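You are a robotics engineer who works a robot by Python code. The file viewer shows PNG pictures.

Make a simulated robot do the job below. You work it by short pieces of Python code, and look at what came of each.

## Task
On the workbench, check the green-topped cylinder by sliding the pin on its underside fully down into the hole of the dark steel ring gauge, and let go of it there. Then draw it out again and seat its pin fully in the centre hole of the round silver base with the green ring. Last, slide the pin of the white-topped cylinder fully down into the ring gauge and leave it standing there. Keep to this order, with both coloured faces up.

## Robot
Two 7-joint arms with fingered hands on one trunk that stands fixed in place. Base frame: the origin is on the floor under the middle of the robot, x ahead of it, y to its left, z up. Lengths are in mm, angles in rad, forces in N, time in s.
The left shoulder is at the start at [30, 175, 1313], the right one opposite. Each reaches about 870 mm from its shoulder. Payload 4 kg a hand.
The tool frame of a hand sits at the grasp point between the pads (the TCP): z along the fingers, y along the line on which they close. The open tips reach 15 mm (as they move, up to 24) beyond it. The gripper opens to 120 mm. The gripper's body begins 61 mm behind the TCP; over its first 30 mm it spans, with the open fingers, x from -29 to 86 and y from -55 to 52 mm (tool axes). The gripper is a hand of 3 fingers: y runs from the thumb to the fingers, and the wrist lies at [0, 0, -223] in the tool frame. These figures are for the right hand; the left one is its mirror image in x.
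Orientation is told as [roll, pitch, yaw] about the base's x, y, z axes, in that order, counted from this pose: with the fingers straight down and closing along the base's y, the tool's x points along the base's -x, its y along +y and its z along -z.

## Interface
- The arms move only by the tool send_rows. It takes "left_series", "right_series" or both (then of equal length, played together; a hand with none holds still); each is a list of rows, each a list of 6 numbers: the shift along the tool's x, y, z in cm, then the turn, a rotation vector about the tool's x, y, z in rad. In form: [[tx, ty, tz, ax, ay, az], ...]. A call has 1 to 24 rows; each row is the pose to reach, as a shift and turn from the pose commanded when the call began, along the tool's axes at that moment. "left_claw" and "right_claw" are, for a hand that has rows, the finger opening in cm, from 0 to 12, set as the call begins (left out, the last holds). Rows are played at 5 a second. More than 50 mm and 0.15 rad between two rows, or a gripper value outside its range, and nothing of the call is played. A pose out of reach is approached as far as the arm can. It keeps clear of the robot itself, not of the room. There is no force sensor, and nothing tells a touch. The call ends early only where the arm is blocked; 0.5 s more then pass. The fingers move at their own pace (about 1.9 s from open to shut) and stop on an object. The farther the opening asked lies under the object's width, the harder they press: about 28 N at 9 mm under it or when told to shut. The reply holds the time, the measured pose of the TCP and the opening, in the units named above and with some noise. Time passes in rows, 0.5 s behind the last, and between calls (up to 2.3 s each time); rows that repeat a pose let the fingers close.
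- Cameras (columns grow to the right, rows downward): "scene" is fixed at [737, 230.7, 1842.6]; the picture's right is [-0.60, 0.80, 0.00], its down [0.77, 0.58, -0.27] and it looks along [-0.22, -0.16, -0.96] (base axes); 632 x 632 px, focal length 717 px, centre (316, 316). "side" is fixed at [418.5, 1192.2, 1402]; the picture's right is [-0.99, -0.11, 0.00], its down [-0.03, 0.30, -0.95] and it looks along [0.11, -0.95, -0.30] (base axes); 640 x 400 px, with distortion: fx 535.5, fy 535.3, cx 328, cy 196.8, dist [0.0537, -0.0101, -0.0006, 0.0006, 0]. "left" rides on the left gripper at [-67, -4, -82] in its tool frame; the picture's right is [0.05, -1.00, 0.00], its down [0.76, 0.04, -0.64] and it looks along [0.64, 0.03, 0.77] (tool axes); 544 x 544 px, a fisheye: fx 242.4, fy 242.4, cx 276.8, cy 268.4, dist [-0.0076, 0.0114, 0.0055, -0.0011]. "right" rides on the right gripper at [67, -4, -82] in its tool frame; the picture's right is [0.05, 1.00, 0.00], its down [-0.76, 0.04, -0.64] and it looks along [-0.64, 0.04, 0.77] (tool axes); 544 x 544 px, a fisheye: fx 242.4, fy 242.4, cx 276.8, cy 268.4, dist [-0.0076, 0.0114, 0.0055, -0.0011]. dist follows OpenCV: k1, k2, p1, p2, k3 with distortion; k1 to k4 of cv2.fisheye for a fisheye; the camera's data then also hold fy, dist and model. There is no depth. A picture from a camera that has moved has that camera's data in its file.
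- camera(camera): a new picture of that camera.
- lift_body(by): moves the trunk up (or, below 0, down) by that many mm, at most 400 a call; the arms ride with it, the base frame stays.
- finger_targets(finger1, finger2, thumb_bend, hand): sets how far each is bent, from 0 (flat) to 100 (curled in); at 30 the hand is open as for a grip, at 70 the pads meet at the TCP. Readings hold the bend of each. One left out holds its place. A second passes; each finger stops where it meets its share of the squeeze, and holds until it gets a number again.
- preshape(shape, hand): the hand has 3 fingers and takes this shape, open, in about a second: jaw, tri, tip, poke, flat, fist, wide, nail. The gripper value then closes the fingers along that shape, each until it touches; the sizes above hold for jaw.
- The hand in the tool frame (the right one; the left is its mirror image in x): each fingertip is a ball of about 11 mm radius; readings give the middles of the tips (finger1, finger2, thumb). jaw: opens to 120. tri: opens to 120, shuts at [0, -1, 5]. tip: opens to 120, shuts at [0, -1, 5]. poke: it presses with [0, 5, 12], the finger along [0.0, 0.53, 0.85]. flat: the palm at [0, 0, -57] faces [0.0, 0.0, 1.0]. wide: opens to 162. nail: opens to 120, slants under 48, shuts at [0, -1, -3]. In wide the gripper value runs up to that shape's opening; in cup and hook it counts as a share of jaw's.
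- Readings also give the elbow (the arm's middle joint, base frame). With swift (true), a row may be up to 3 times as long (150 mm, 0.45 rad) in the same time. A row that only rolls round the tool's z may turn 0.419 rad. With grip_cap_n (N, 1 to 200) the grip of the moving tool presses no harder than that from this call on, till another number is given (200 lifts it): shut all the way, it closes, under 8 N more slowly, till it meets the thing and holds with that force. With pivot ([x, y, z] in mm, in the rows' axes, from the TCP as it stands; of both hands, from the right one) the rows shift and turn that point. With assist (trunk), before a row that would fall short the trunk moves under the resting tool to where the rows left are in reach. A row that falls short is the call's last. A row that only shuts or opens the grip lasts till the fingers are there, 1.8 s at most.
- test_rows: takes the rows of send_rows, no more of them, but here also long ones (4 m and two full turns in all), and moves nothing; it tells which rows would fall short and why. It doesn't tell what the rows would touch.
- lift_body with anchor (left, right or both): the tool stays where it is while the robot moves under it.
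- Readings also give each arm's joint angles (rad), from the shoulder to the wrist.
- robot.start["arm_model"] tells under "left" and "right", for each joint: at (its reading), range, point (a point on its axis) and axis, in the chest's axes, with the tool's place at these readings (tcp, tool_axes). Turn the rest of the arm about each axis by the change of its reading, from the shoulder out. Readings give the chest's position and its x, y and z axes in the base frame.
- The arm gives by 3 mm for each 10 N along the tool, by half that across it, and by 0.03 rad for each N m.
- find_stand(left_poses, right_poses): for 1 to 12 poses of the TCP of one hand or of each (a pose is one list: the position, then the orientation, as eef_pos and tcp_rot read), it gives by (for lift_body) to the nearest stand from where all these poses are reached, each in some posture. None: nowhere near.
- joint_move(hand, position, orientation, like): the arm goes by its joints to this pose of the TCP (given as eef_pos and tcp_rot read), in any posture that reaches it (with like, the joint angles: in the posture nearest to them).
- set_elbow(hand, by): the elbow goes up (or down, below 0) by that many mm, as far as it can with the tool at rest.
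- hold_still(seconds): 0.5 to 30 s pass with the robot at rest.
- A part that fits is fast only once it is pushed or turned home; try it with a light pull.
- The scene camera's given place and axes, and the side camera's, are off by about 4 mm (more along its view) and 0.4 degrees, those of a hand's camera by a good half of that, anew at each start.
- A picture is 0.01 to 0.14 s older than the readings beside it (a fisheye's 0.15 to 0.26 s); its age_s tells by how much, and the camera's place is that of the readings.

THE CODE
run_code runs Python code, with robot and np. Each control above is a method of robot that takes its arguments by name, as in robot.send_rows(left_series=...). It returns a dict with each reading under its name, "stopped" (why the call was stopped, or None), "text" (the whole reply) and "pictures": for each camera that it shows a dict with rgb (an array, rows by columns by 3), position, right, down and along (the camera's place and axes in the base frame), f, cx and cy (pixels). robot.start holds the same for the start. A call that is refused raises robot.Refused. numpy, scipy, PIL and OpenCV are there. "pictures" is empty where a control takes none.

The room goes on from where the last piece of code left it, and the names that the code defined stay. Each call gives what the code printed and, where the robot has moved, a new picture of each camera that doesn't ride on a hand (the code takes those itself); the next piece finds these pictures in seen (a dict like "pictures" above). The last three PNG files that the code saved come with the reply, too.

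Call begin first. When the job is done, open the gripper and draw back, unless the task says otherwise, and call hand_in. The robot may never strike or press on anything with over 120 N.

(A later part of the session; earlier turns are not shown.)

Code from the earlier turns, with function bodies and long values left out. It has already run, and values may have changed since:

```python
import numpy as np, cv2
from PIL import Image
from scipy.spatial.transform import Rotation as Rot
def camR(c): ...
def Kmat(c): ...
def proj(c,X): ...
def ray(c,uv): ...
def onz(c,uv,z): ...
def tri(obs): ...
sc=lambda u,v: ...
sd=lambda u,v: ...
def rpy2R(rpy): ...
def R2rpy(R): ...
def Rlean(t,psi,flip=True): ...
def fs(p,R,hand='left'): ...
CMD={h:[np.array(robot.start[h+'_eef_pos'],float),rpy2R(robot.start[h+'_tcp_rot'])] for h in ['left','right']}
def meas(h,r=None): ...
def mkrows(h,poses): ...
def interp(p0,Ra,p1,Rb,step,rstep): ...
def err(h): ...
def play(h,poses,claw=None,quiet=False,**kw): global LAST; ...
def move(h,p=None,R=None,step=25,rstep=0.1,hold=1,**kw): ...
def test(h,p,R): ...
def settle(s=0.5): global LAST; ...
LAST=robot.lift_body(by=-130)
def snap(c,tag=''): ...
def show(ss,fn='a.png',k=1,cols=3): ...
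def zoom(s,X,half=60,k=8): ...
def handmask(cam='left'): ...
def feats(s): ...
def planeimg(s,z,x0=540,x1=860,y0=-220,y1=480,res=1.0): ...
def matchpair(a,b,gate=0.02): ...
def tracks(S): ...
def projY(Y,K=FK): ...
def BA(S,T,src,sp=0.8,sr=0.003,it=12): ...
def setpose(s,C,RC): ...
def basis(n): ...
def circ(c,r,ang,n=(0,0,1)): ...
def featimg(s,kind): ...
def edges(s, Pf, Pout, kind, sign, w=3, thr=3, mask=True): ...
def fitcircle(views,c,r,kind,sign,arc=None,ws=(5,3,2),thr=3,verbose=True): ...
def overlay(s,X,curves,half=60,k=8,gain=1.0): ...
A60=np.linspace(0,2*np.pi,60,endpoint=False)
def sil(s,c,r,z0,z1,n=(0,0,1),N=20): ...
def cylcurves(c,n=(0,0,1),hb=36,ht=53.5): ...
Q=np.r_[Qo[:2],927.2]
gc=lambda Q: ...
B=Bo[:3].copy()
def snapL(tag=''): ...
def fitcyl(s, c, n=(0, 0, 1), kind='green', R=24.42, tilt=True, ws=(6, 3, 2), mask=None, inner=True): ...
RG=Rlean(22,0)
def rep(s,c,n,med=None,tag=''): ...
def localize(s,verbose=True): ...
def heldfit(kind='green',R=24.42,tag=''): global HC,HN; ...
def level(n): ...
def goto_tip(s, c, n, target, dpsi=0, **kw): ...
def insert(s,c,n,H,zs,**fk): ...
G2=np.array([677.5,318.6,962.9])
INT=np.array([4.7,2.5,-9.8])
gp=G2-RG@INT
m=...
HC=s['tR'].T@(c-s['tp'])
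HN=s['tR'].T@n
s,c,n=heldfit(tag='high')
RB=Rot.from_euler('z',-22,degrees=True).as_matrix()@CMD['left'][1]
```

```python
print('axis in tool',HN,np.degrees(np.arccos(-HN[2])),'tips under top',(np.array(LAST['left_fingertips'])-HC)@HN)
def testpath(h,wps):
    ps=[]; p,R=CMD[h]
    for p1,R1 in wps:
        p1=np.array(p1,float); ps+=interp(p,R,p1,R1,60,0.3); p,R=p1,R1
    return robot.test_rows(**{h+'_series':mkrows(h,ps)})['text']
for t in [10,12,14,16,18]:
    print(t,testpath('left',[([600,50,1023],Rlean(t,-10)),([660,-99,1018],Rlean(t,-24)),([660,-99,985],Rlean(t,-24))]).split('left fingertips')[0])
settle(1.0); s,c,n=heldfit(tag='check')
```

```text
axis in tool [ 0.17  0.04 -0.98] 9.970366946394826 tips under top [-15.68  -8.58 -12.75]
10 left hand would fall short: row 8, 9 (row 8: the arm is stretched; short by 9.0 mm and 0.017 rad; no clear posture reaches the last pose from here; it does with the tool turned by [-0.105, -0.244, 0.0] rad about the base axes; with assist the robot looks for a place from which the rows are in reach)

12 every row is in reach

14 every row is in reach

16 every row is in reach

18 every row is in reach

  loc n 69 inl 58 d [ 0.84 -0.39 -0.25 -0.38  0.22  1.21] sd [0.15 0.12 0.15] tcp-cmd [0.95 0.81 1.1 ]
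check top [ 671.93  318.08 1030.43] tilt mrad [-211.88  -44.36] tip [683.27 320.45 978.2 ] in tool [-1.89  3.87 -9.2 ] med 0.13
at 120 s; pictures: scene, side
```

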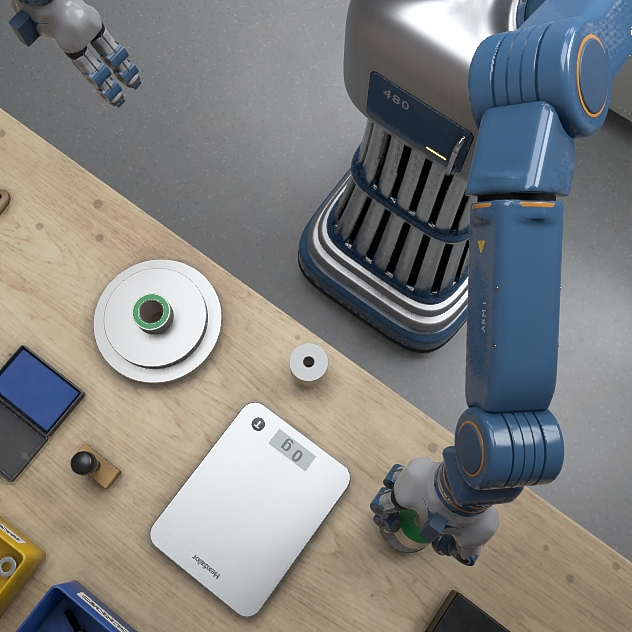

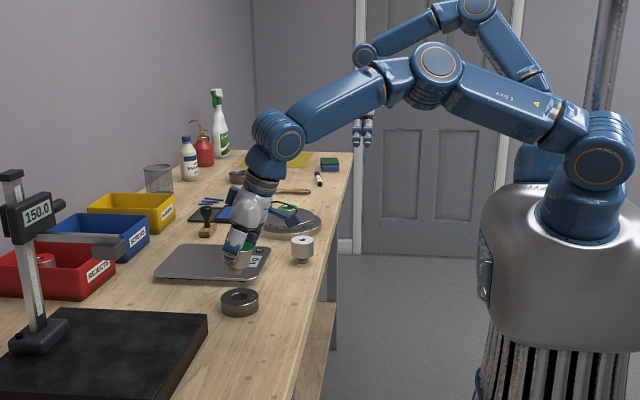

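```python
goto_tip(s,c,n,[611.5,235.3,970],step=12,rstep=0.04); settle(); s,c,n=heldfit(tag='970')
goto_tip(s,c,n,[611.5,235.3,910],step=8); settle(); s,c,n=heldfit(tag='910')
goto_tip(s,c,n,[611.5,235.3,904],step=2); settle(); s,c,n=heldfit(tag='904')
Image.fromarray(overlay(s,c-[0,0,30],cylcurves(c,n,hb=35),140,4,1.3)).save('a.png')
```

```text
left t 122.8 pos [613.8, 238.5, 1014.9] err [-0.15  0.48  1.39] mrad [-0.98  1.08  4.04] w 40.0 chest z 1182.0
  loc n 142 inl 119 d [-0.4   0.21  0.56 -0.69  0.68 -1.56] sd [0.11 0.09 0.09] tcp-cmd [-0.51  0.62  1.9 ]
970 top [ 610.14  235.14 1024.2 ] tilt mrad [-6.79  5.08] tip [610.51 234.87 970.71] in tool [-1.82  3.87 -9.07] med 0.12
left t 125.4 pos [616.7, 237.6, 952.4] err [ 1.46 -0.62 -0.4 ] mrad [ 0.79 -0.63  2.2 ] w 40.0 chest z 1182.0
  loc n 95 inl 82 d [-0.35  0.43  0.76 -0.99 -0.54 -0.73] sd [0.08 0.07 0.07] tcp-cmd [ 1.04 -0.14  0.38]
910 top [613.03 234.43 961.98] tilt mrad [ 8.52 -6.08] tip [612.58 234.75 908.48] in tool [-1.82  3.97 -9.07] med 0.12
left t 127.1 pos [614.4, 238.9, 949.2] err [ 0.61 -0.15  0.87] mrad [-0.01  4.81  4.04] w 39.7 chest z 1182.0
  loc n 99 inl 73 d [-0.23  0.02  0.31  0.3   0.52 -1.58] sd [0.07 0.07 0.07] tcp-cmd [0.3  0.02 1.11]
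904 top [610.83 235.47 958.23] tilt mrad [ 4.1  -1.12] tip [610.61 235.53 904.73] in tool [-1.8   3.96 -9.05] med 0.13
at 128 s; pictures: scene, side, a.png
```

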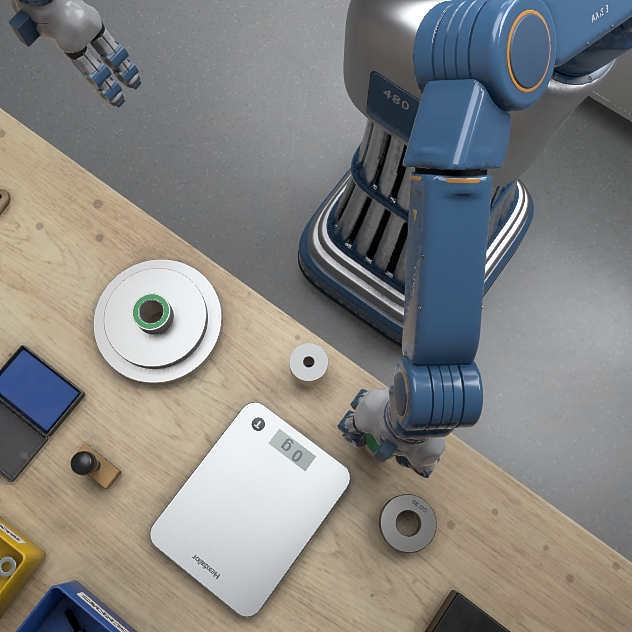

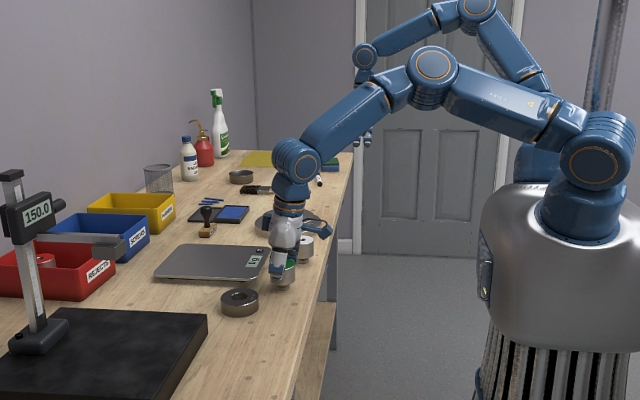

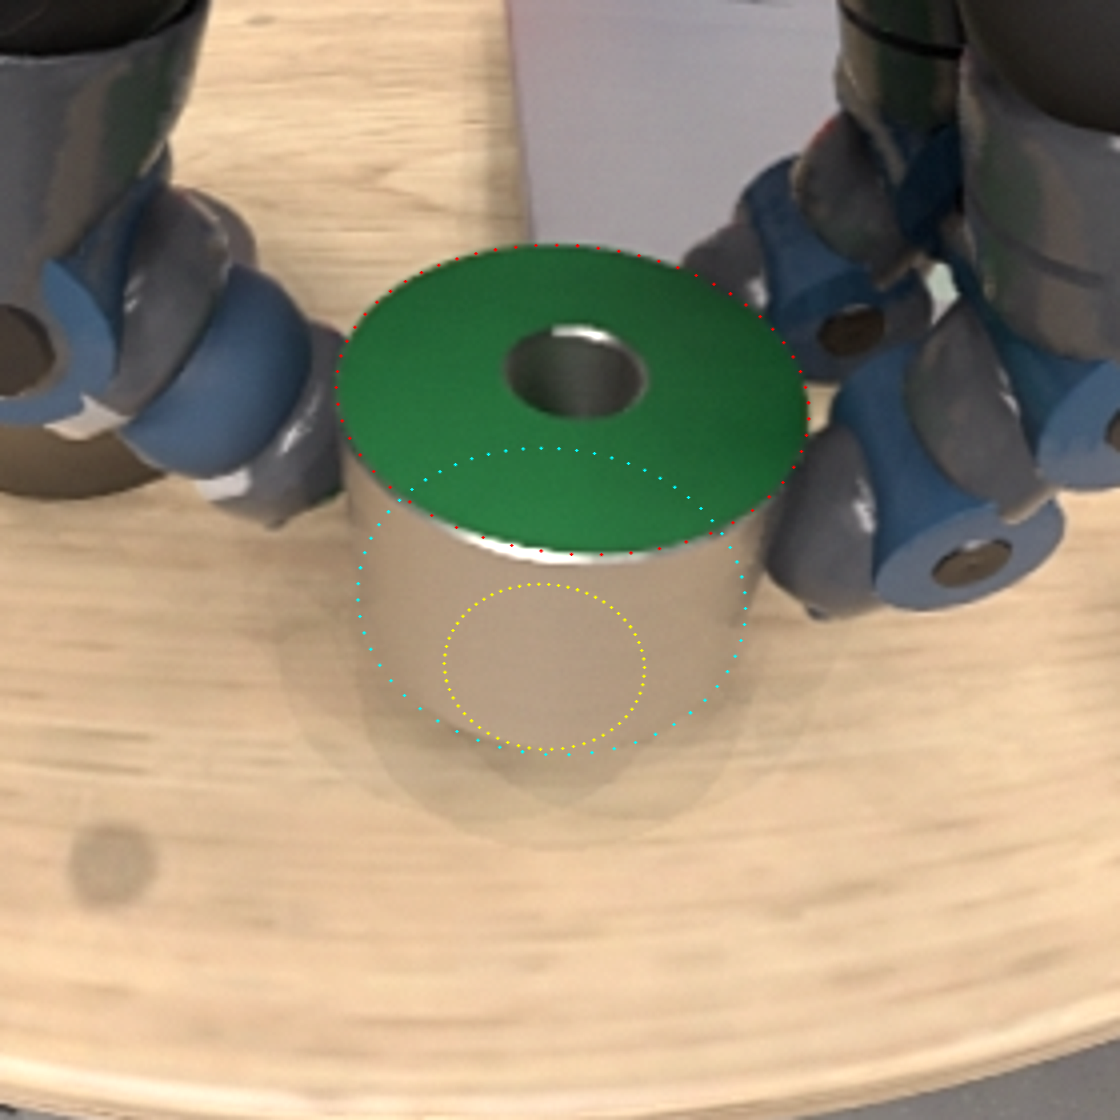

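```python
move('left',CMD['left'][0]+[0,0,-2.8],step=0.8); settle(); s,c,n=heldfit(tag='down')
if c[2]>956.3:
    move('left',CMD['left'][0]+[0,0,-1.0],step=0.8); settle(); s,c,n=heldfit(tag='down')
assert c[2]<956.4
move('left',claw=0,hold=3,grip_cap_n=6)
move('left',claw=8.5,hold=8); settle()
s=localize(snapL()); c,n,m=fitcyl(s,c,n); rep(s,c,n,m,'released')
G3=c.copy()
def centre(Gc,RR,off,kind='green',R=24.42):
    for i in range(4):
        s=localize(snapL()); c,n,m=fitcyl(s,Gc,kind=kind,R=R,inner=(kind=='green')); rep(s,c,n,m,'around')
        d=(c-off)-s['tp']; print(d)
        if np.abs(d).max()<0.5: break
        move('left',CMD['left'][0]+0.8*d); settle()
    return s,c,n
R17=Rlean(17.5,0); OFF=np.array([1.1,-2.2,11.0])
move('left',G3-OFF-[0,0,1.2],R17,rstep=0.03); settle()
s,c,n=centre(G3,R17,OFF)
Image.fromarray(overlay(s,c-[0,0,30],cylcurves(c,n,hb=35),140,4,1.3)).save('a.png')
```

```text
left t 128.6 pos [613.4, 239.5, 946.9] err [-0.39  0.45  1.37] mrad [-0.01  4.81  4.04] w 39.7 chest z 1182.0
  loc n 95 inl 73 d [ 0.43 -0.15  0.39  0.14  0.86 -1.63] sd [0.07 0.07 0.07] tcp-cmd [0.05 0.22 1.78]
down top [610.53 235.68 956.17] tilt mrad [6.   0.78] tip [610.21 235.64 902.67] in tool [-1.84  3.96 -9.13] med 0.12
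left t 130.3 pos [613.9, 240.0, 948.0] err [0.11 0.95 2.47] mrad [-0.01  4.81  4.04] w 40.1 chest z 1182.0
left t 133.5 pos [613.3, 238.8, 946.9] err [-0.49 -0.25  1.37] mrad [-0.01  4.81  4.04] w 85.1 chest z 1182.0
  loc n 88 inl 70 d [ 0.78  0.61 -0.53  0.79  0.51 -1.77] sd [0.07 0.07 0.07] tcp-cmd [0.34 0.31 0.91]
released top [610.71 235.73 955.99] tilt mrad [ 1.32 -0.87] tip [610.64 235.78 902.49] in tool [-1.83  4.03 -9.83] med 0.12
left t 135.5 pos [607.6, 238.0, 945.1] err [-2.01  0.07  1.31] mrad [3.81 4.44 4.79] w 85.1 chest z 1182.0
  loc n 89 inl 68 d [ 0.48  0.69 -0.7  -0.52  1.41  0.24] sd [0.06 0.07 0.06] tcp-cmd [-1.17  0.61  0.97]
around top [610.93 235.74 955.8 ] tilt mrad [-0.12 -0.51] tip [610.94 235.77 902.3 ] in tool [ 5.64  2.77 -9.82] med 0.13
[ 1.39 -0.59  0.04]
left t 136.7 pos [609.2, 238.5, 945.7] err [-1.52  1.04  1.88] mrad [3.81 4.44 4.79] w 85.1 chest z 1182.0
  loc n 87 inl 63 d [ 1.15 -0.7  -0.54 -0.4   1.51  0.32] sd [0.06 0.07 0.07] tcp-cmd [-0.41  0.18  1.3 ]
around top [610.84 235.81 955.75] tilt mrad [-1.31  1.03] tip [610.91 235.75 902.25] in tool [  3.65   1.8  -10.  ] med 0.12
[-0.57  0.37 -0.37]
left t 137.7 pos [609.1, 238.5, 945.7] err [-1.17  0.75  2.18] mrad [3.81 4.44 4.79] w 85.1 chest z 1182.0
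  loc n 81 inl 65 d [ 1.08 -0.72 -0.45 -0.44  1.53  0.41] sd [0.06 0.07 0.06] tcp-cmd [-0.02 -0.13  1.68]
around top [610.97 235.76 955.73] tilt mrad [-1.5   0.41] tip [611.05 235.74 902.23] in tool [ 3.81  1.83 -9.85] med 0.12
[-0.37  0.34 -0.47]
at 138 s; pictures: scene, side, a.png
```

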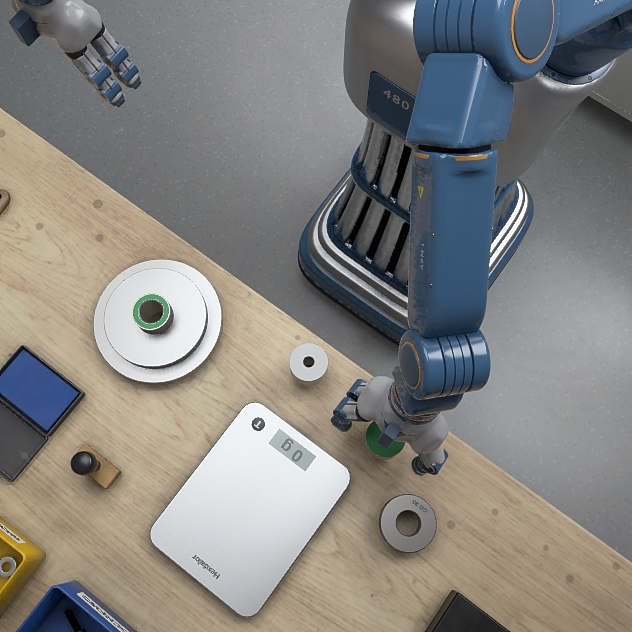

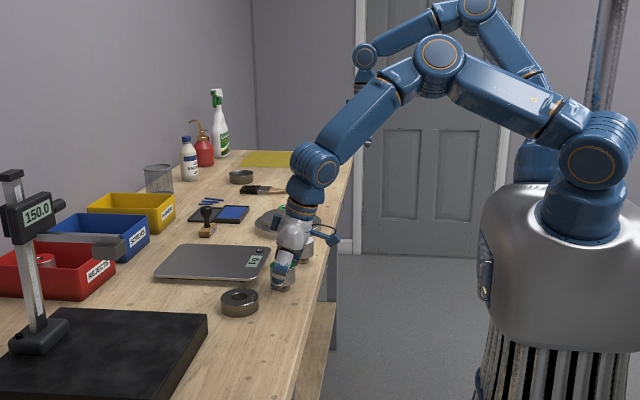

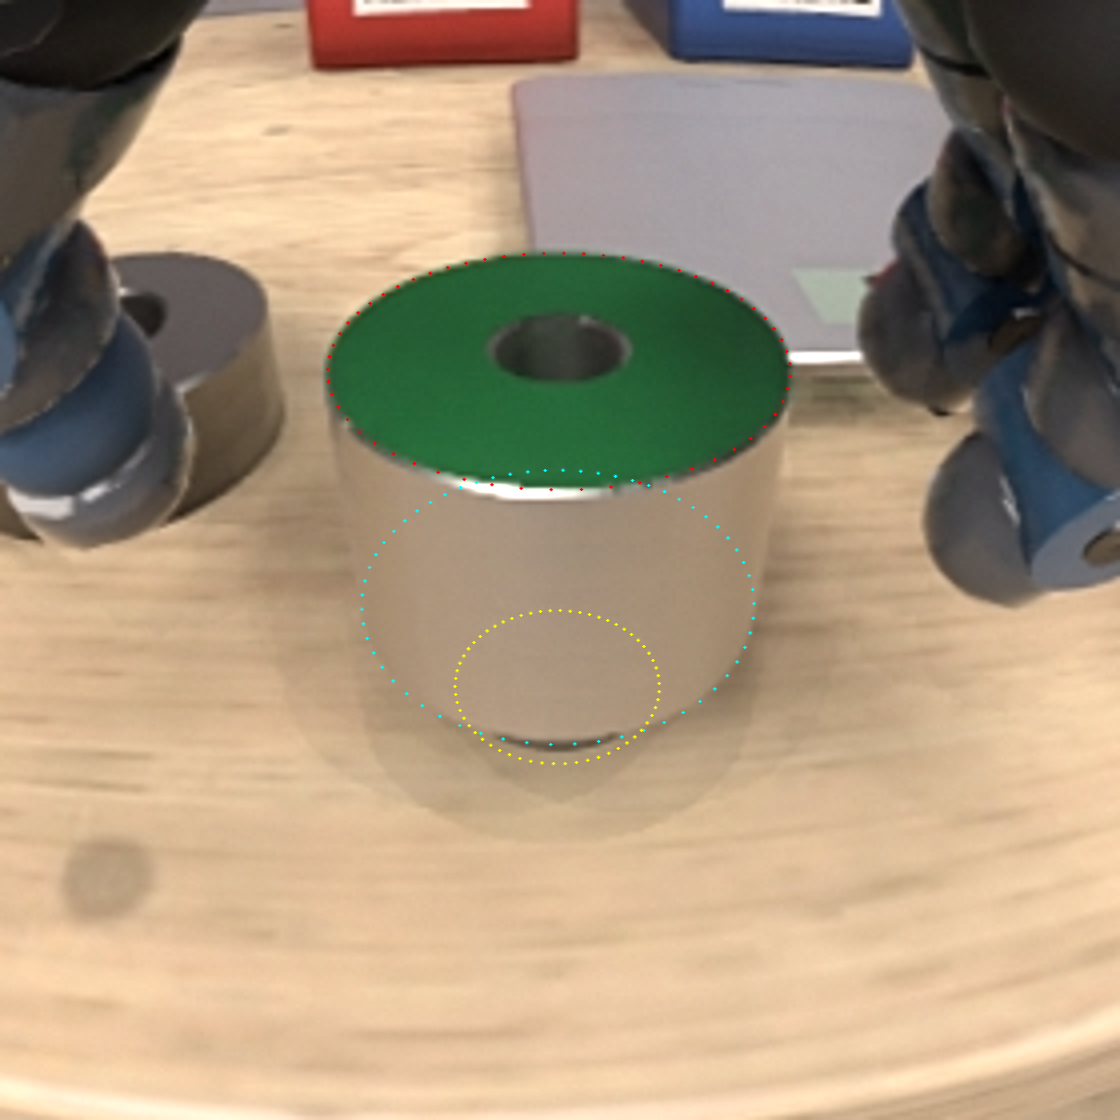

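```python
HC=s['tR'].T@(c-s['tp']); HN=s['tR'].T@n
move('left',claw=5.8,hold=3)
move('left',claw=0,hold=8,grip_cap_n=6); settle(); s,c,n=heldfit(tag='soft')
move('left',claw=0,hold=4,grip_cap_n=22); settle(); s,c,n=heldfit(tag='firm')
move('left',CMD['left'][0]+[0,0,8],step=2); settle(); s,c,n=heldfit(tag='up8')
move('left',CMD['left'][0]+[0,0,67],step=8); settle(1.0); s,c,n=heldfit(tag='up75')
print('axis in tool',HN,np.degrees(np.arccos(-HN[2])),'tips under top',(np.array(LAST['left_fingertips'])-HC)@HN)
```

```text
left t 140.4 pos [609.2, 238.5, 945.7] err [-1.07  0.75  2.18] mrad [3.81 4.44 4.79] w 58.3 chest z 1182.0
left t 143.0 pos [609.2, 238.5, 945.4] err [-1.07  0.75  1.88] mrad [1.9  4.44 4.19] w 43.1 chest z 1182.0
  loc n 86 inl 67 d [ 1.13 -0.82 -0.37 -0.67  0.12 -0.84] sd [0.06 0.07 0.06] tcp-cmd [ 0.03 -0.08  1.45]
soft top [610.46 235.29 956.12] tilt mrad [-0.43 -7.17] tip [610.48 235.68 902.62] in tool [  3.45   2.36 -10.61] med 0.13
left t 144.6 pos [609.2, 238.4, 945.2] err [-1.07  0.65  1.68] mrad [1.9  6.44 4.19] w 42.4 chest z 1182.0
  loc n 90 inl 71 d [ 1.2  -0.84 -0.42 -1.25  0.41 -0.64] sd [0.06 0.07 0.07] tcp-cmd [ 0.06 -0.13  1.14]
firm top [609.93 234.6  956.34] tilt mrad [-16.89 -19.63] tip [610.83 235.65 902.85] in tool [  3.06   3.   -11.27] med 0.13
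left t 146.4 pos [610.9, 236.9, 952.3] err [ 0.63 -0.85  0.78] mrad [1.9  4.44 4.19] w 41.9 chest z 1182.0
  loc n 102 inl 84 d [-0.65  1.09  0.53 -0.62  1.08  0.46] sd [0.06 0.07 0.06] tcp-cmd [-0.06  0.32  0.85]
up8 top [609.66 235.07 963.95] tilt mrad [-31.36 -23.76] tip [611.34 236.35 910.5 ] in tool [  2.9    2.96 -11.23] med 0.12
left t 149.1 pos [610.0, 237.4, 1019.7] err [-0.27 -0.35  1.18] mrad [3.81 4.44 4.79] w 41.0 chest z 1182.0
  loc n 126 inl 102 d [-0.28  0.14  0.71 -0.65  1.55  0.34] sd [0.11 0.09 0.09] tcp-cmd [-0.59 -0.58  1.73]
up75 top [ 609.42  234.59 1031.43] tilt mrad [-36.05  -4.74] tip [611.35 234.85 977.97] in tool [  3.06   2.55 -10.76] med 0.13
axis in tool [ 0.26  0.   -0.97] 15.137733993124705 tips under top [-20.36 -11.78 -13.94]
at 150 s; pictures: scene, side
```

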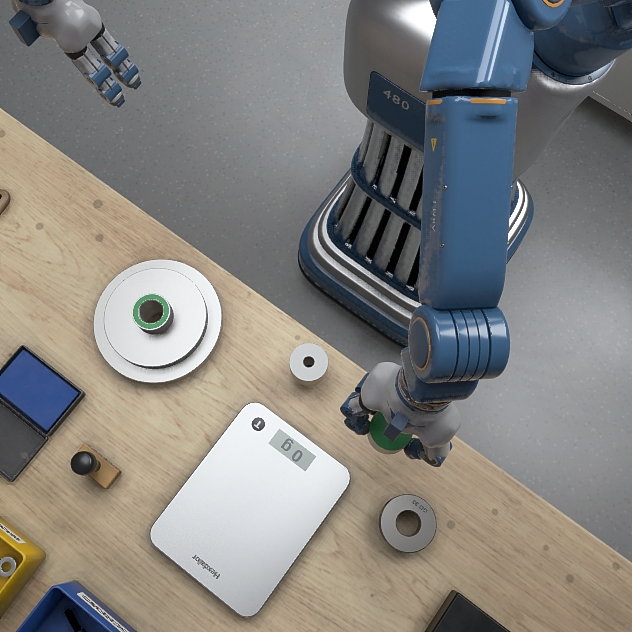

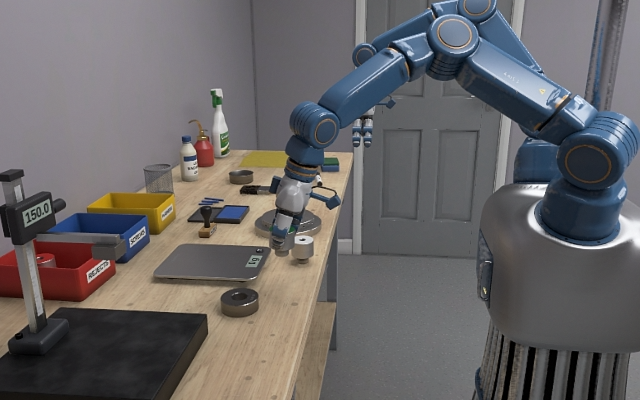

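```python
goto_tip(s,c,n,[635,90,988],dpsi=-10,step=15,rstep=0.03); settle(); s,c,n=heldfit(tag='mid')
goto_tip(s,c,n,[642,-94,978],dpsi=-14,step=15,rstep=0.03); settle(); s,c,n=heldfit(tag='near')
print(LAST['left_joint angles'])
bc=lambda B:[(circ(B,23.47,A60),(255,0,0)),(circ(B,16.84,A60),(255,0,255))]
Image.fromarray(overlay(s,c-[0,0,40],cylcurves(c,n,hb=35)+bc(B),140,4,1.3)).save('a.png')
```

```text
left t 152.7 pos [635.9, 93.1, 1030.6] err [0.02 0.01 2.03] mrad [4.12 1.69 3.58] w 41.0 chest z 1182.0
  loc n 75 inl 60 d [-0.25  0.61  0.47 -1.03 -0.05  0.54] sd [0.14 0.12 0.11] tcp-cmd [-0.39  1.13  1.3 ]
mid top [ 634.97   91.82 1041.2 ] tilt mrad [-2.69  1.08] tip [635.12  91.76 987.7 ] in tool [  2.88   2.5  -10.94] med 0.13
left t 156.1 pos [644.0, -92.5, 1020.5] err [0.55 0.4  1.62] mrad [2.57 2.73 3.4 ] w 41.0 chest z 1182.0
  loc n 109 inl 99 d [-0.67  0.22 -0.76 -1.67  0.12  0.41] sd [0.1  0.11 0.1 ] tcp-cmd [-0.52  0.25  0.92]
near top [ 641.9  -94.8 1031.2] tilt mrad [-5.46  3.8 ] tip [642.19 -95.   977.7 ] in tool [  2.89   2.45 -11.02] med 0.13
[-0.784, 1.449, -1.134, 0.85, -2.22, -1.103, 1.211]
at 157 s; pictures: scene, side, a.png
```

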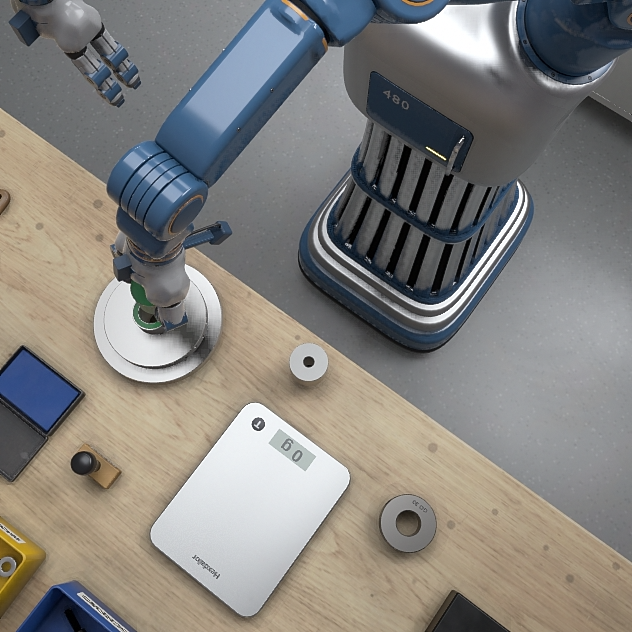

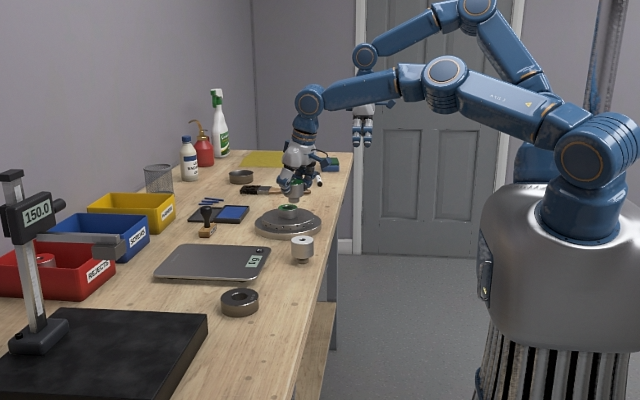

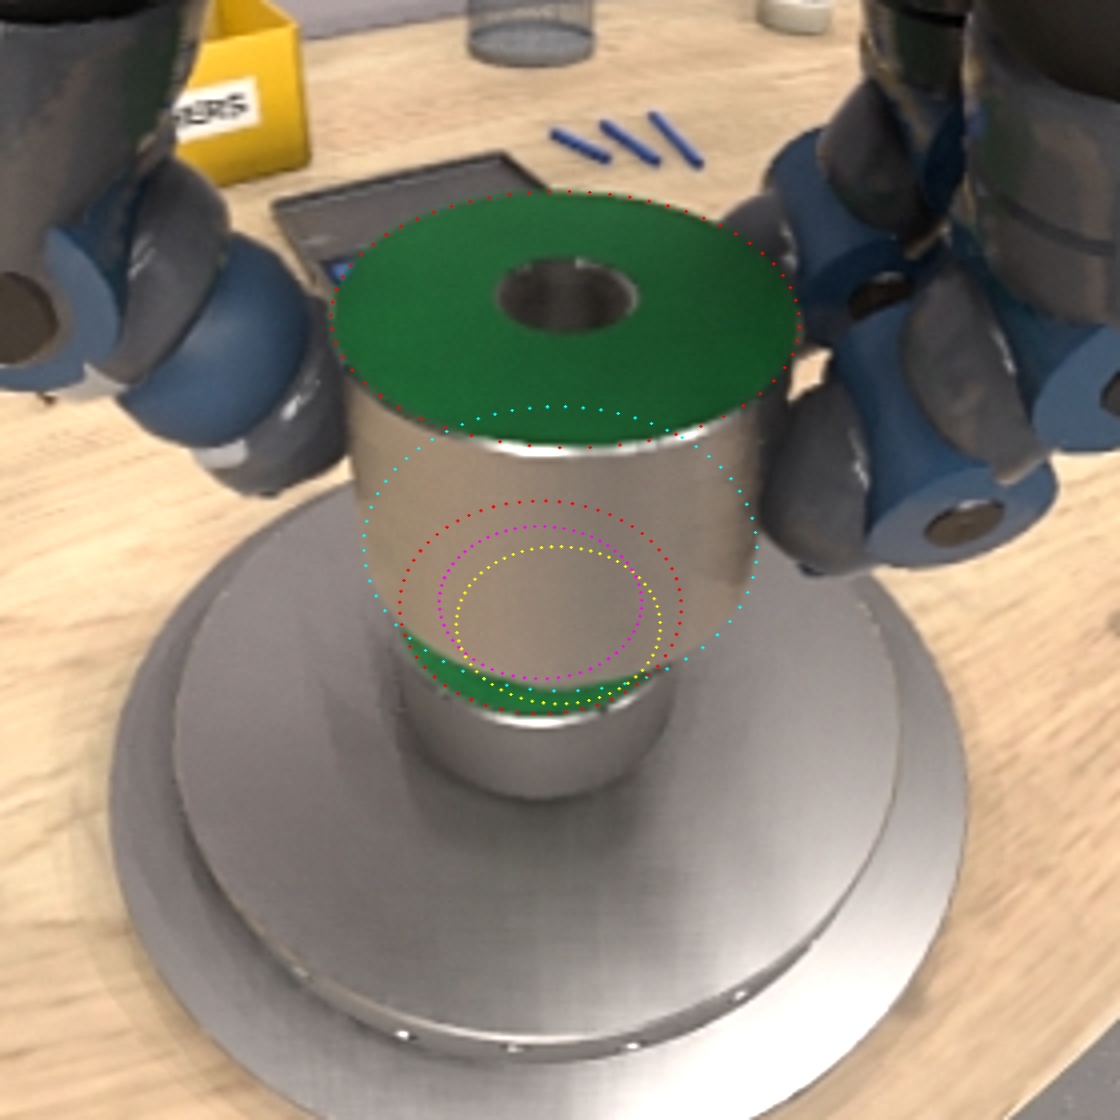

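```python
print(testpath('left',[(CMD['left'][0]+[18,-6.6,-6],CMD['left'][1]),(CMD['left'][0]+[18,-6.6,-38],CMD['left'][1])]))
goto_tip(s,c,n,[B[0],B[1],971],step=4); settle(); s,c,n=heldfit(tag='971')
goto_tip(s,c,n,[B[0],B[1],964],step=2); settle(); s,c,n=heldfit(tag='964')
print(B,LAST['left_joint angles'])
Image.fromarray(overlay(s,c-[0,0,40],cylcurves(c,n,hb=35)+bc(B),140,4,1.3)).save('a.png')
sd_=snap('side'); Image.fromarray(zoom(sd_,B+[0,0,15],45,10)).save('b.png')
```

```text
every row is in reach
left fingertips at the last pose, as now bent (base frame): [[637.0, -123.0, 973.0], [664.0, -133.0, 982.0], [676.0, -71.0, 979.0]]
left t 158.2 pos [661.8, -100.1, 1012.6] err [ 0.1  -0.41  0.42] mrad [-2.03 -4.57  3.39] w 41.0 chest z 1182.0
  loc n 83 inl 70 d [-0.05  0.25 -0.17 -1.49  0.13  0.28] sd [0.11 0.13 0.1 ] tcp-cmd [-0.24 -0.33  0.22]
971 top [ 660.44 -102.19 1023.79] tilt mrad [-7.71  3.97] tip [ 660.85 -102.4   970.3 ] in tool [  2.9    2.46 -11.  ] med 0.13
left t 159.9 pos [662.8, -98.9, 1007.8] err [1.42 0.19 1.91] mrad [ 0.31 -5.23  3.15] w 41.0 chest z 1182.0
  loc n 96 inl 81 d [-0.96 -0.47 -0.86 -1.43  0.98  0.54] sd [0.11 0.12 0.1 ] tcp-cmd [ 0.23 -0.54  1.23]
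964 top [ 660.67 -101.86 1018.51] tilt mrad [-1.67 -1.26] tip [ 660.76 -101.79  965.01] in tool [  2.92   2.43 -11.01] med 0.14
[ 660.21 -101.63  960.4 ] [-0.667, 1.531, -1.15, 0.592, -2.234, -1.18, 1.318]
at 160 s; pictures: scene, side, a.png, b.png
```

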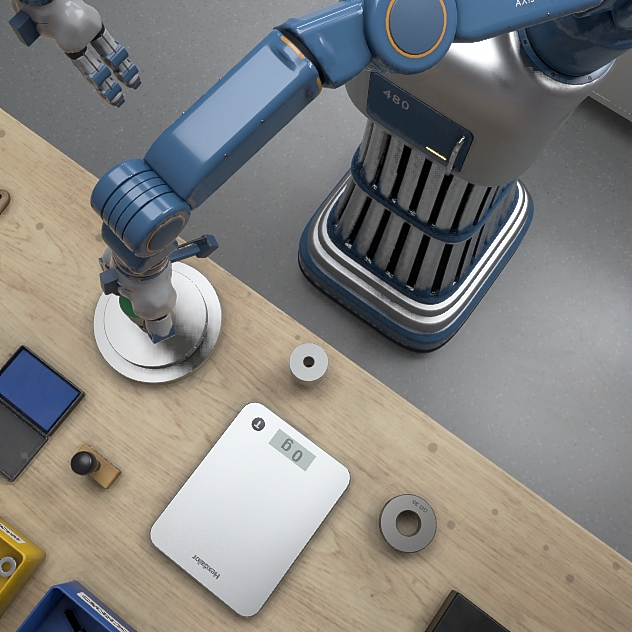

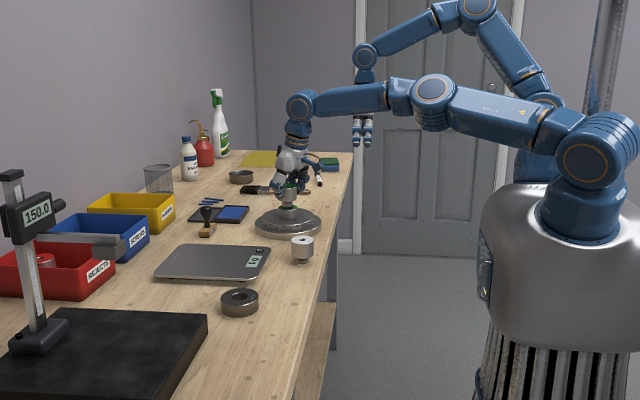

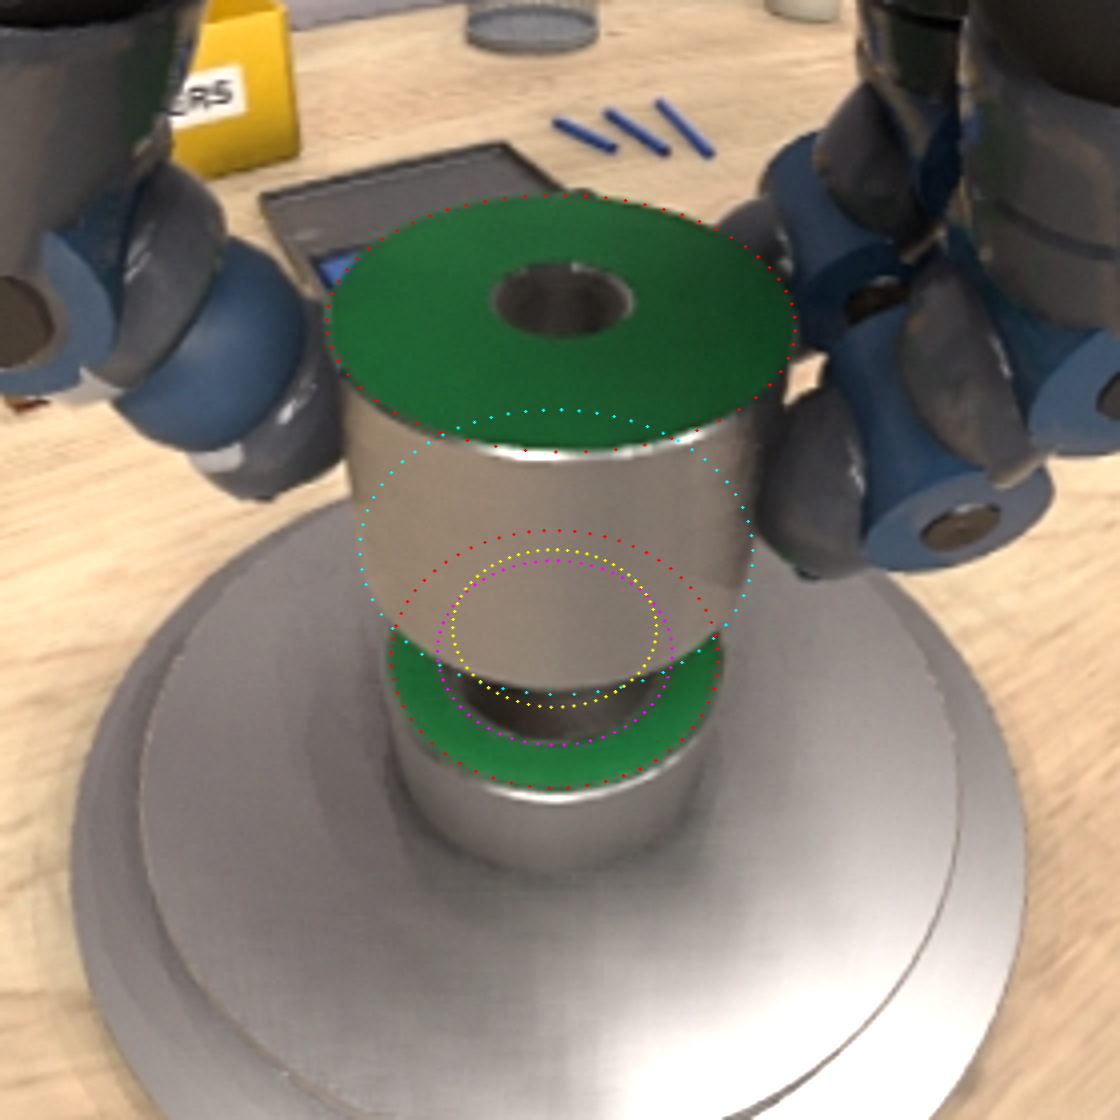

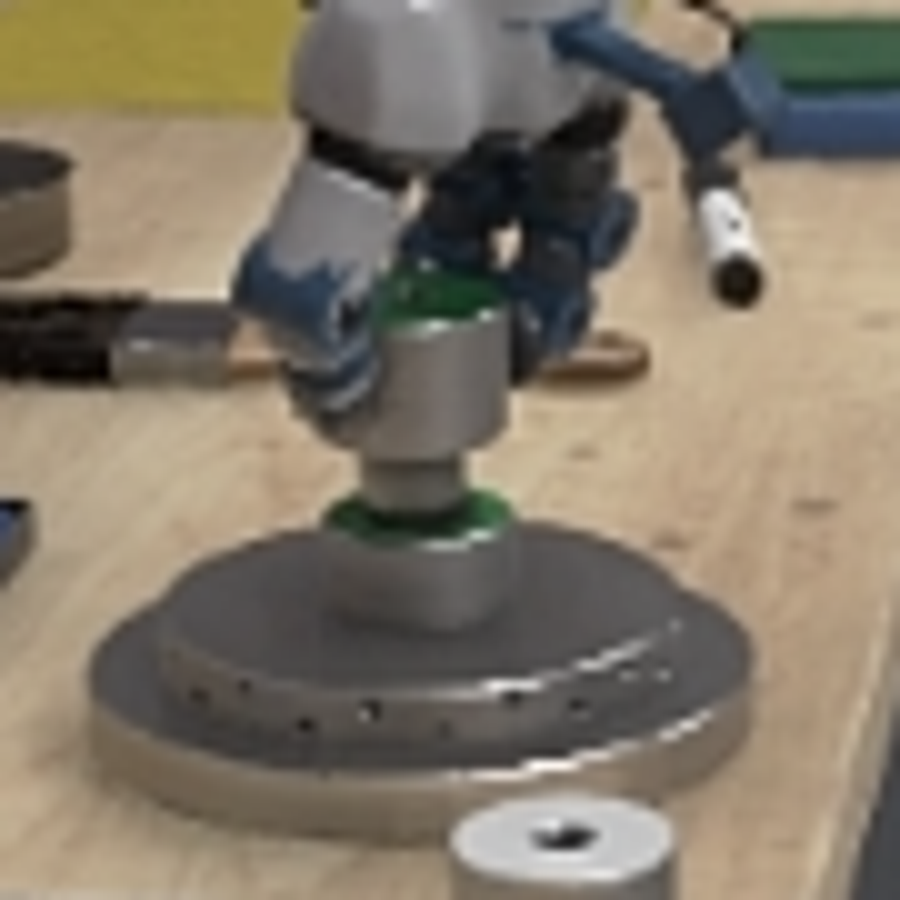

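```python
s,c,n=insert(s,c,n,B+[0.2,-0.1,0],[959,954,948,944.5])
Image.fromarray(overlay(s,c-[0,0,40],cylcurves(c,n,hb=35)[:2]+bc(B)[:1],140,4,1.3)).save('a.png')
sd_=snap('side'); Image.fromarray(zoom(sd_,B+[0,0,15],45,10)).save('b.png')
```

```text
left t 161.7 pos [661.1, -99.3, 1001.8] err [-0.08 -0.25  1.92] mrad [ 0.31 -5.23  3.15] w 41.0 chest z 1182.0
  loc n 74 inl 67 d [ 0.07 -0.2  -0.8  -0.13  1.06  0.28] sd [0.11 0.12 0.09] tcp-cmd [-0.07 -0.55  1.11]
z959.0 top [ 660.13 -101.81 1012.41] tilt mrad [-0.52 -2.59] tip [ 660.15 -101.67  958.91] in tool [  2.88   2.43 -11.05] med 0.14
left t 163.3 pos [662.4, -98.4, 997.3] err [1.07 0.67 2.33] mrad [-1.46 -4.45  2.65] w 41.0 chest z 1182.0
  loc n 78 inl 67 d [-0.8  -0.64 -0.87 -0.88 -0.57 -0.23] sd [0.12 0.13 0.1 ] tcp-cmd [0.25 0.21 1.38]
z954.0 top [ 660.64 -101.07 1007.79] tilt mrad [ 8.21 -4.08] tip [ 660.2  -100.85  954.29] in tool [  2.92   2.41 -11.05] med 0.13
left t 165.2 pos [663.6, -99.5, 990.1] err [2.19 0.09 1.42] mrad [ 0.31 -5.23  5.15] w 41.0 chest z 1182.0
  loc n 73 inl 61 d [-2.09 -0.4  -0.27 -0.81 -0.08 -0.07] sd [0.12 0.14 0.1 ] tcp-cmd [-0.04 -0.28  0.98]
z948.0 top [ 660.53 -102.11 1001.06] tilt mrad [ 9.75 -8.46] tip [ 660.01 -101.66  947.56] in tool [  3.02   2.39 -10.99] med 0.13
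left t 166.9 pos [662.8, -99.7, 985.5] err [ 1.2  -0.11 -0.12] mrad [ 0.31 -5.23  3.15] w 40.9 chest z 1182.0
  loc n 77 inl 61 d [-1.14 -0.33  0.79 -0.17  0.68  0.29] sd [0.12 0.14 0.1 ] tcp-cmd [ 0.03 -0.41  0.56]
z944.5 top [ 660.74 -102.28  997.49] tilt mrad [ 15.06 -12.67] tip [ 659.94 -101.6   944.  ] in tool [  2.98   2.45 -10.91] med 0.12
at 167 s; pictures: scene, side, a.png, b.png
```

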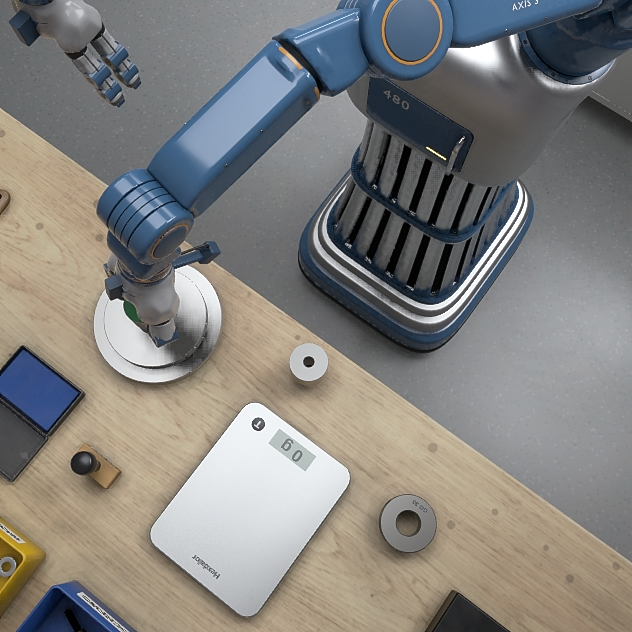

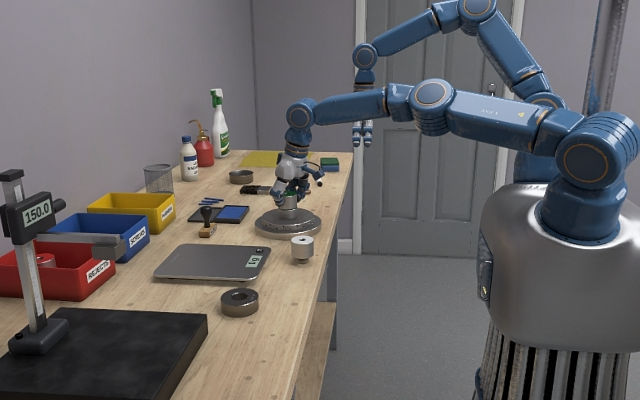

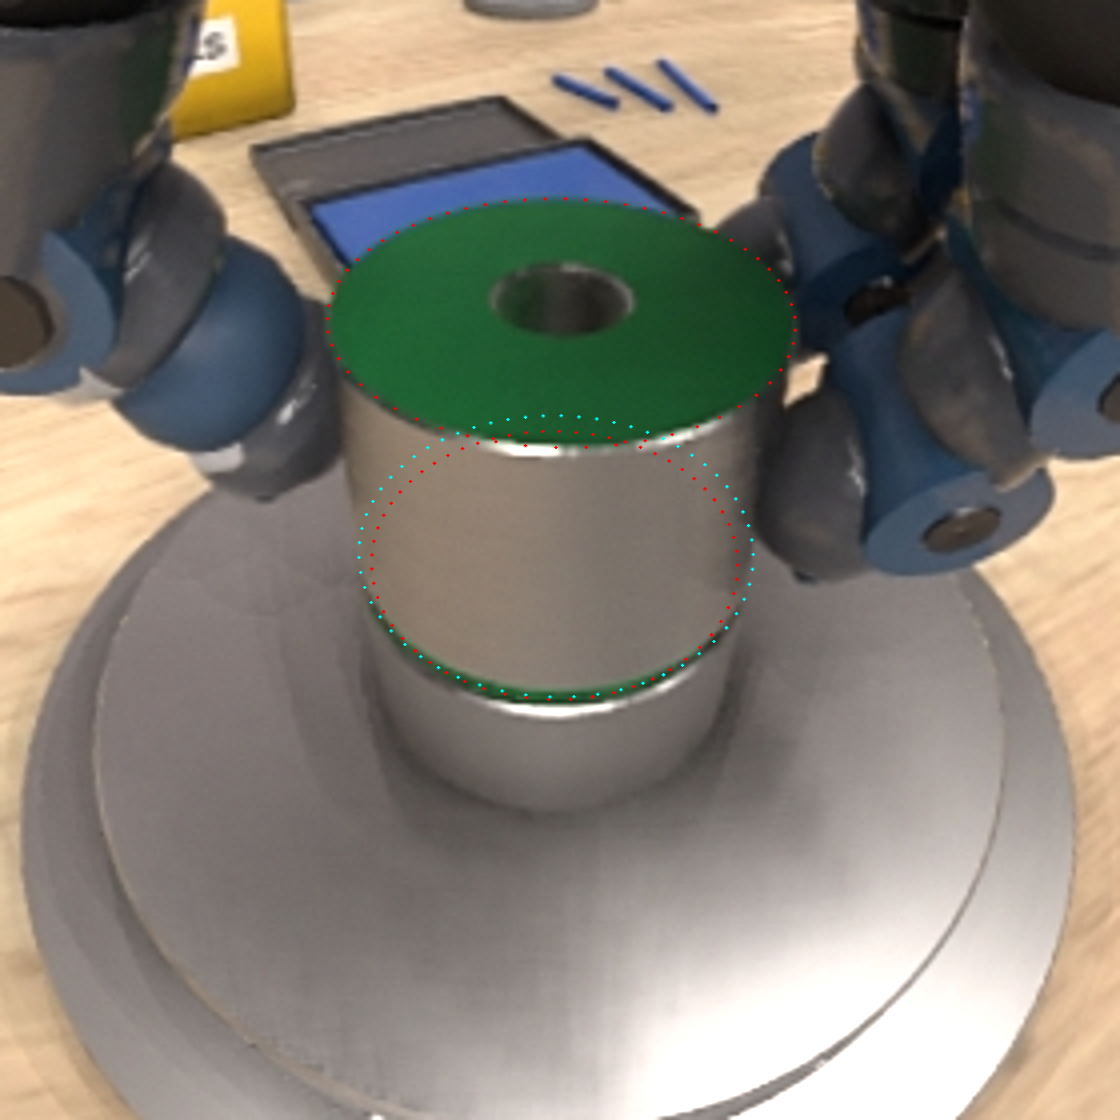

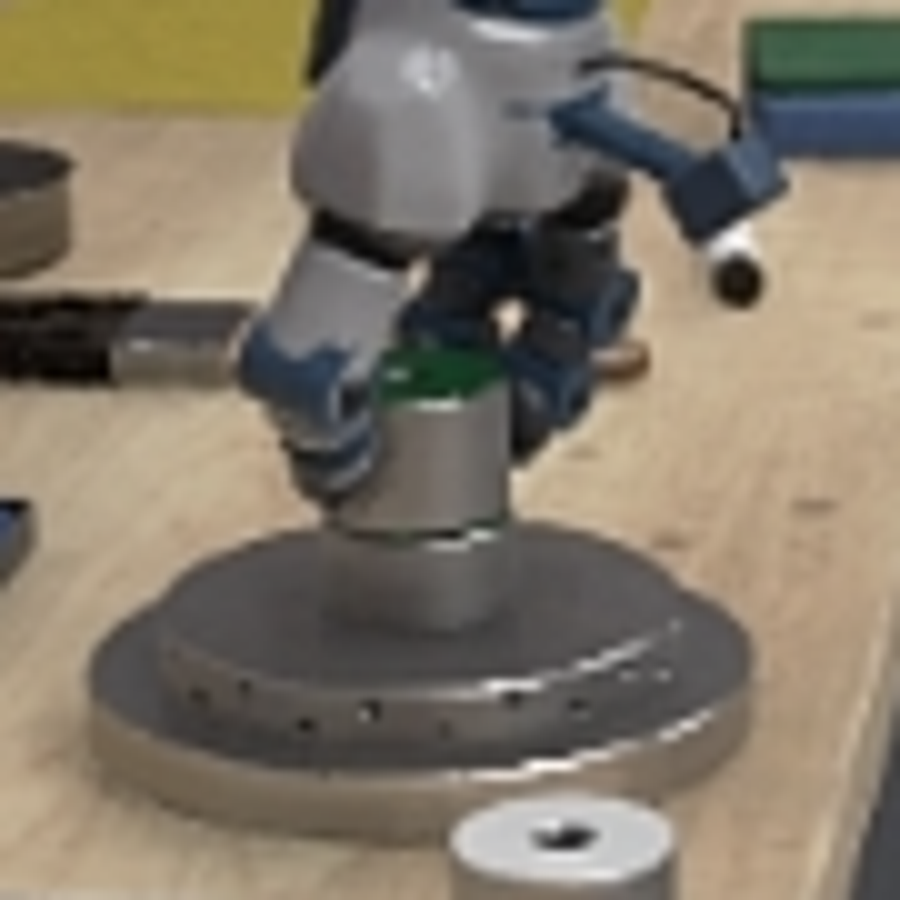

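```python
for dz in [-1.5,-1.5,-1.5,-1.0]:
    move('left',CMD['left'][0]+[0,0.1,dz],step=0.75); settle(); s,c,n=heldfit(tag='dz')
    if s['tp'][2]-s['cp'][2]>3: break
```

```text
left t 168.3 pos [662.7, -99.9, 984.9] err [ 1.1  -0.41  0.78] mrad [ 0.31 -5.23  5.15] w 40.9 chest z 1182.0
  loc n 75 inl 63 d [-0.83  0.22  0.36 -0.26  1.79 -1.01] sd [0.11 0.14 0.09] tcp-cmd [ 0.28 -0.35  1.21]
dz top [ 661.   -102.12  996.59] tilt mrad [ 16.13 -12.74] tip [ 660.13 -101.44  943.11] in tool [  2.97   2.45 -10.86] med 0.13
left t 169.7 pos [661.5, -99.0, 984.2] err [-0.1   0.39  1.58] mrad [-1.86 -5.37  4.65] w 40.9 chest z 1182.0
  loc n 65 inl 52 d [-0.27 -0.82  0.51  0.24  1.11 -1.11] sd [0.11 0.15 0.1 ] tcp-cmd [-0.4  -0.44  2.11]
dz top [ 660.09 -101.94  996.18] tilt mrad [ 2.8  -0.97] tip [ 659.94 -101.89  942.68] in tool [  2.76   2.4  -11.11] med 0.13
left t 171.1 pos [661.6, -98.9, 983.9] err [0.   0.39 2.78] mrad [-3.16 -5.88  1.39] w 40.9 chest z 1182.3
  loc n 71 inl 61 d [-0.27 -0.7   0.63  0.2  -1.39  0.06] sd [0.11 0.14 0.1 ] tcp-cmd [-0.19 -0.28  3.33]
dz top [ 660.24 -101.58  996.23] tilt mrad [3.98 2.17] tip [ 660.03 -101.7   942.73] in tool [  2.76   2.34 -11.45] med 0.13
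at 172 s; pictures: scene, side
```

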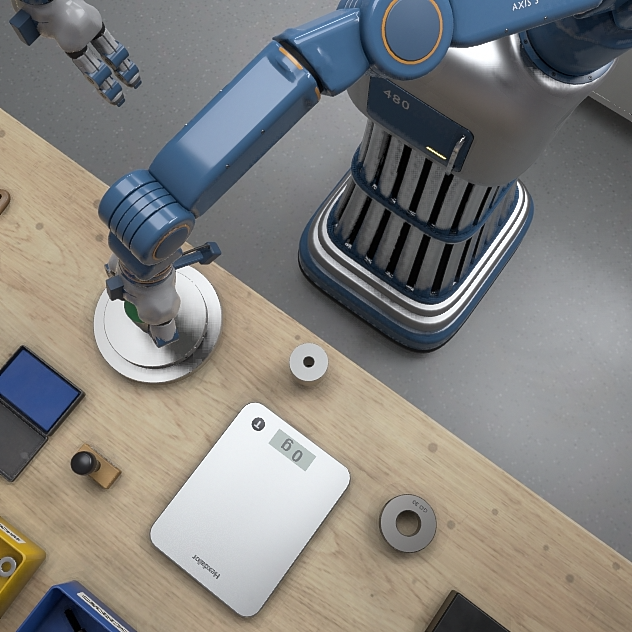

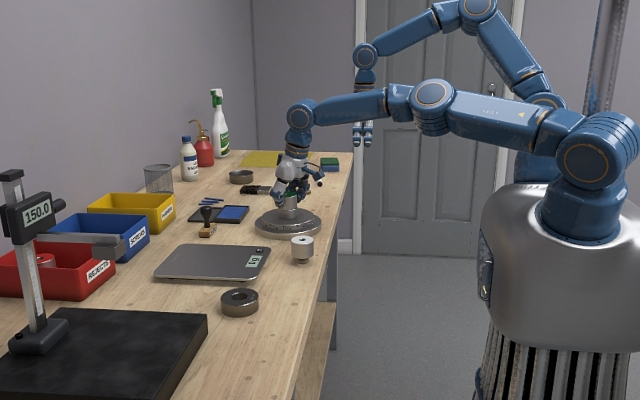

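```python
move('left',CMD['left'][0]+[0,0,1.7],hold=1)
move('left',claw=0,hold=3,grip_cap_n=6)
move('left',claw=8.5,hold=8); settle()
s=localize(snapL()); c,n,m=fitcyl(s,c,n); rep(s,c,n,m,'released'); GB=c.copy()
hd=np.array([np.cos(np.radians(-24)),np.sin(np.radians(-24)),0])
move('left',CMD['left'][0]-12*hd+[0,0,45],step=8)
move('left',np.r_[B[:2],1025]-70*hd,Rlean(25,-24),step=15)
move('left',np.r_[B[:2],970]-95*hd,Rlean(40,-24),step=12); settle(1.0)
s=localize(snapL())
Image.fromarray(np.hstack([overlay(s,GB-[0,0,35],[],55,7,1.3),overlay(s,GB-[0,0,35],cylcurves(GB,hb=35.8)[:2]+bc(B)[:1],55,7,1.3)])).save('a.png')
sd_=snap('side'); Image.fromarray(zoom(sd_,B+[0,0,15],45,10)).save('b.png')
```

```text
left t 172.2 pos [661.5, -98.9, 984.0] err [-0.1   0.39  1.18] mrad [-1.87 -5.36  1.65] w 40.9 chest z 1182.2
left t 173.4 pos [661.9, -98.8, 984.4] err [0.3  0.49 1.58] mrad [-0.1  -6.15  2.15] w 41.9 chest z 1182.2
left t 176.6 pos [662.3, -99.9, 984.1] err [ 0.7  -0.61  1.28] mrad [-0.1  -6.15  2.15] w 84.6 chest z 1183.3
  loc n 73 inl 62 d [-0.26  0.12 -0.49 -0.3  -0.7   0.5 ] sd [0.12 0.13 0.11] tcp-cmd [ 0.46 -0.42  0.76]
released top [ 660.87 -101.79  995.86] tilt mrad [-4.31 -0.15] tip [ 661.1  -101.79  942.37] in tool [  2.88   2.39 -11.94] med 0.13
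left t 178.8 pos [650.6, -93.9, 1028.7] err [-0.03  0.5   0.88] mrad [-0.1  -6.15  2.15] w 84.6 chest z 1183.3
left t 180.1 pos [595.3, -74.1, 1026.3] err [-0.96 -0.94  1.3 ] mrad [4.25 2.85 2.55] w 84.6 chest z 1183.3
left t 181.8 pos [573.3, -64.3, 971.3] err [-0.12 -1.31  1.3 ] mrad [-1.05 -0.48 -1.36] w 84.6 chest z 1183.4
  loc n 39 inl 27 d [-0.42 -0.96 -0.03 -0.46 -1.91  0.4 ] sd [0.26 0.14 0.23] tcp-cmd [ 0.25 -0.98  1.03]
at 183 s; pictures: scene, side, a.png, b.png
```

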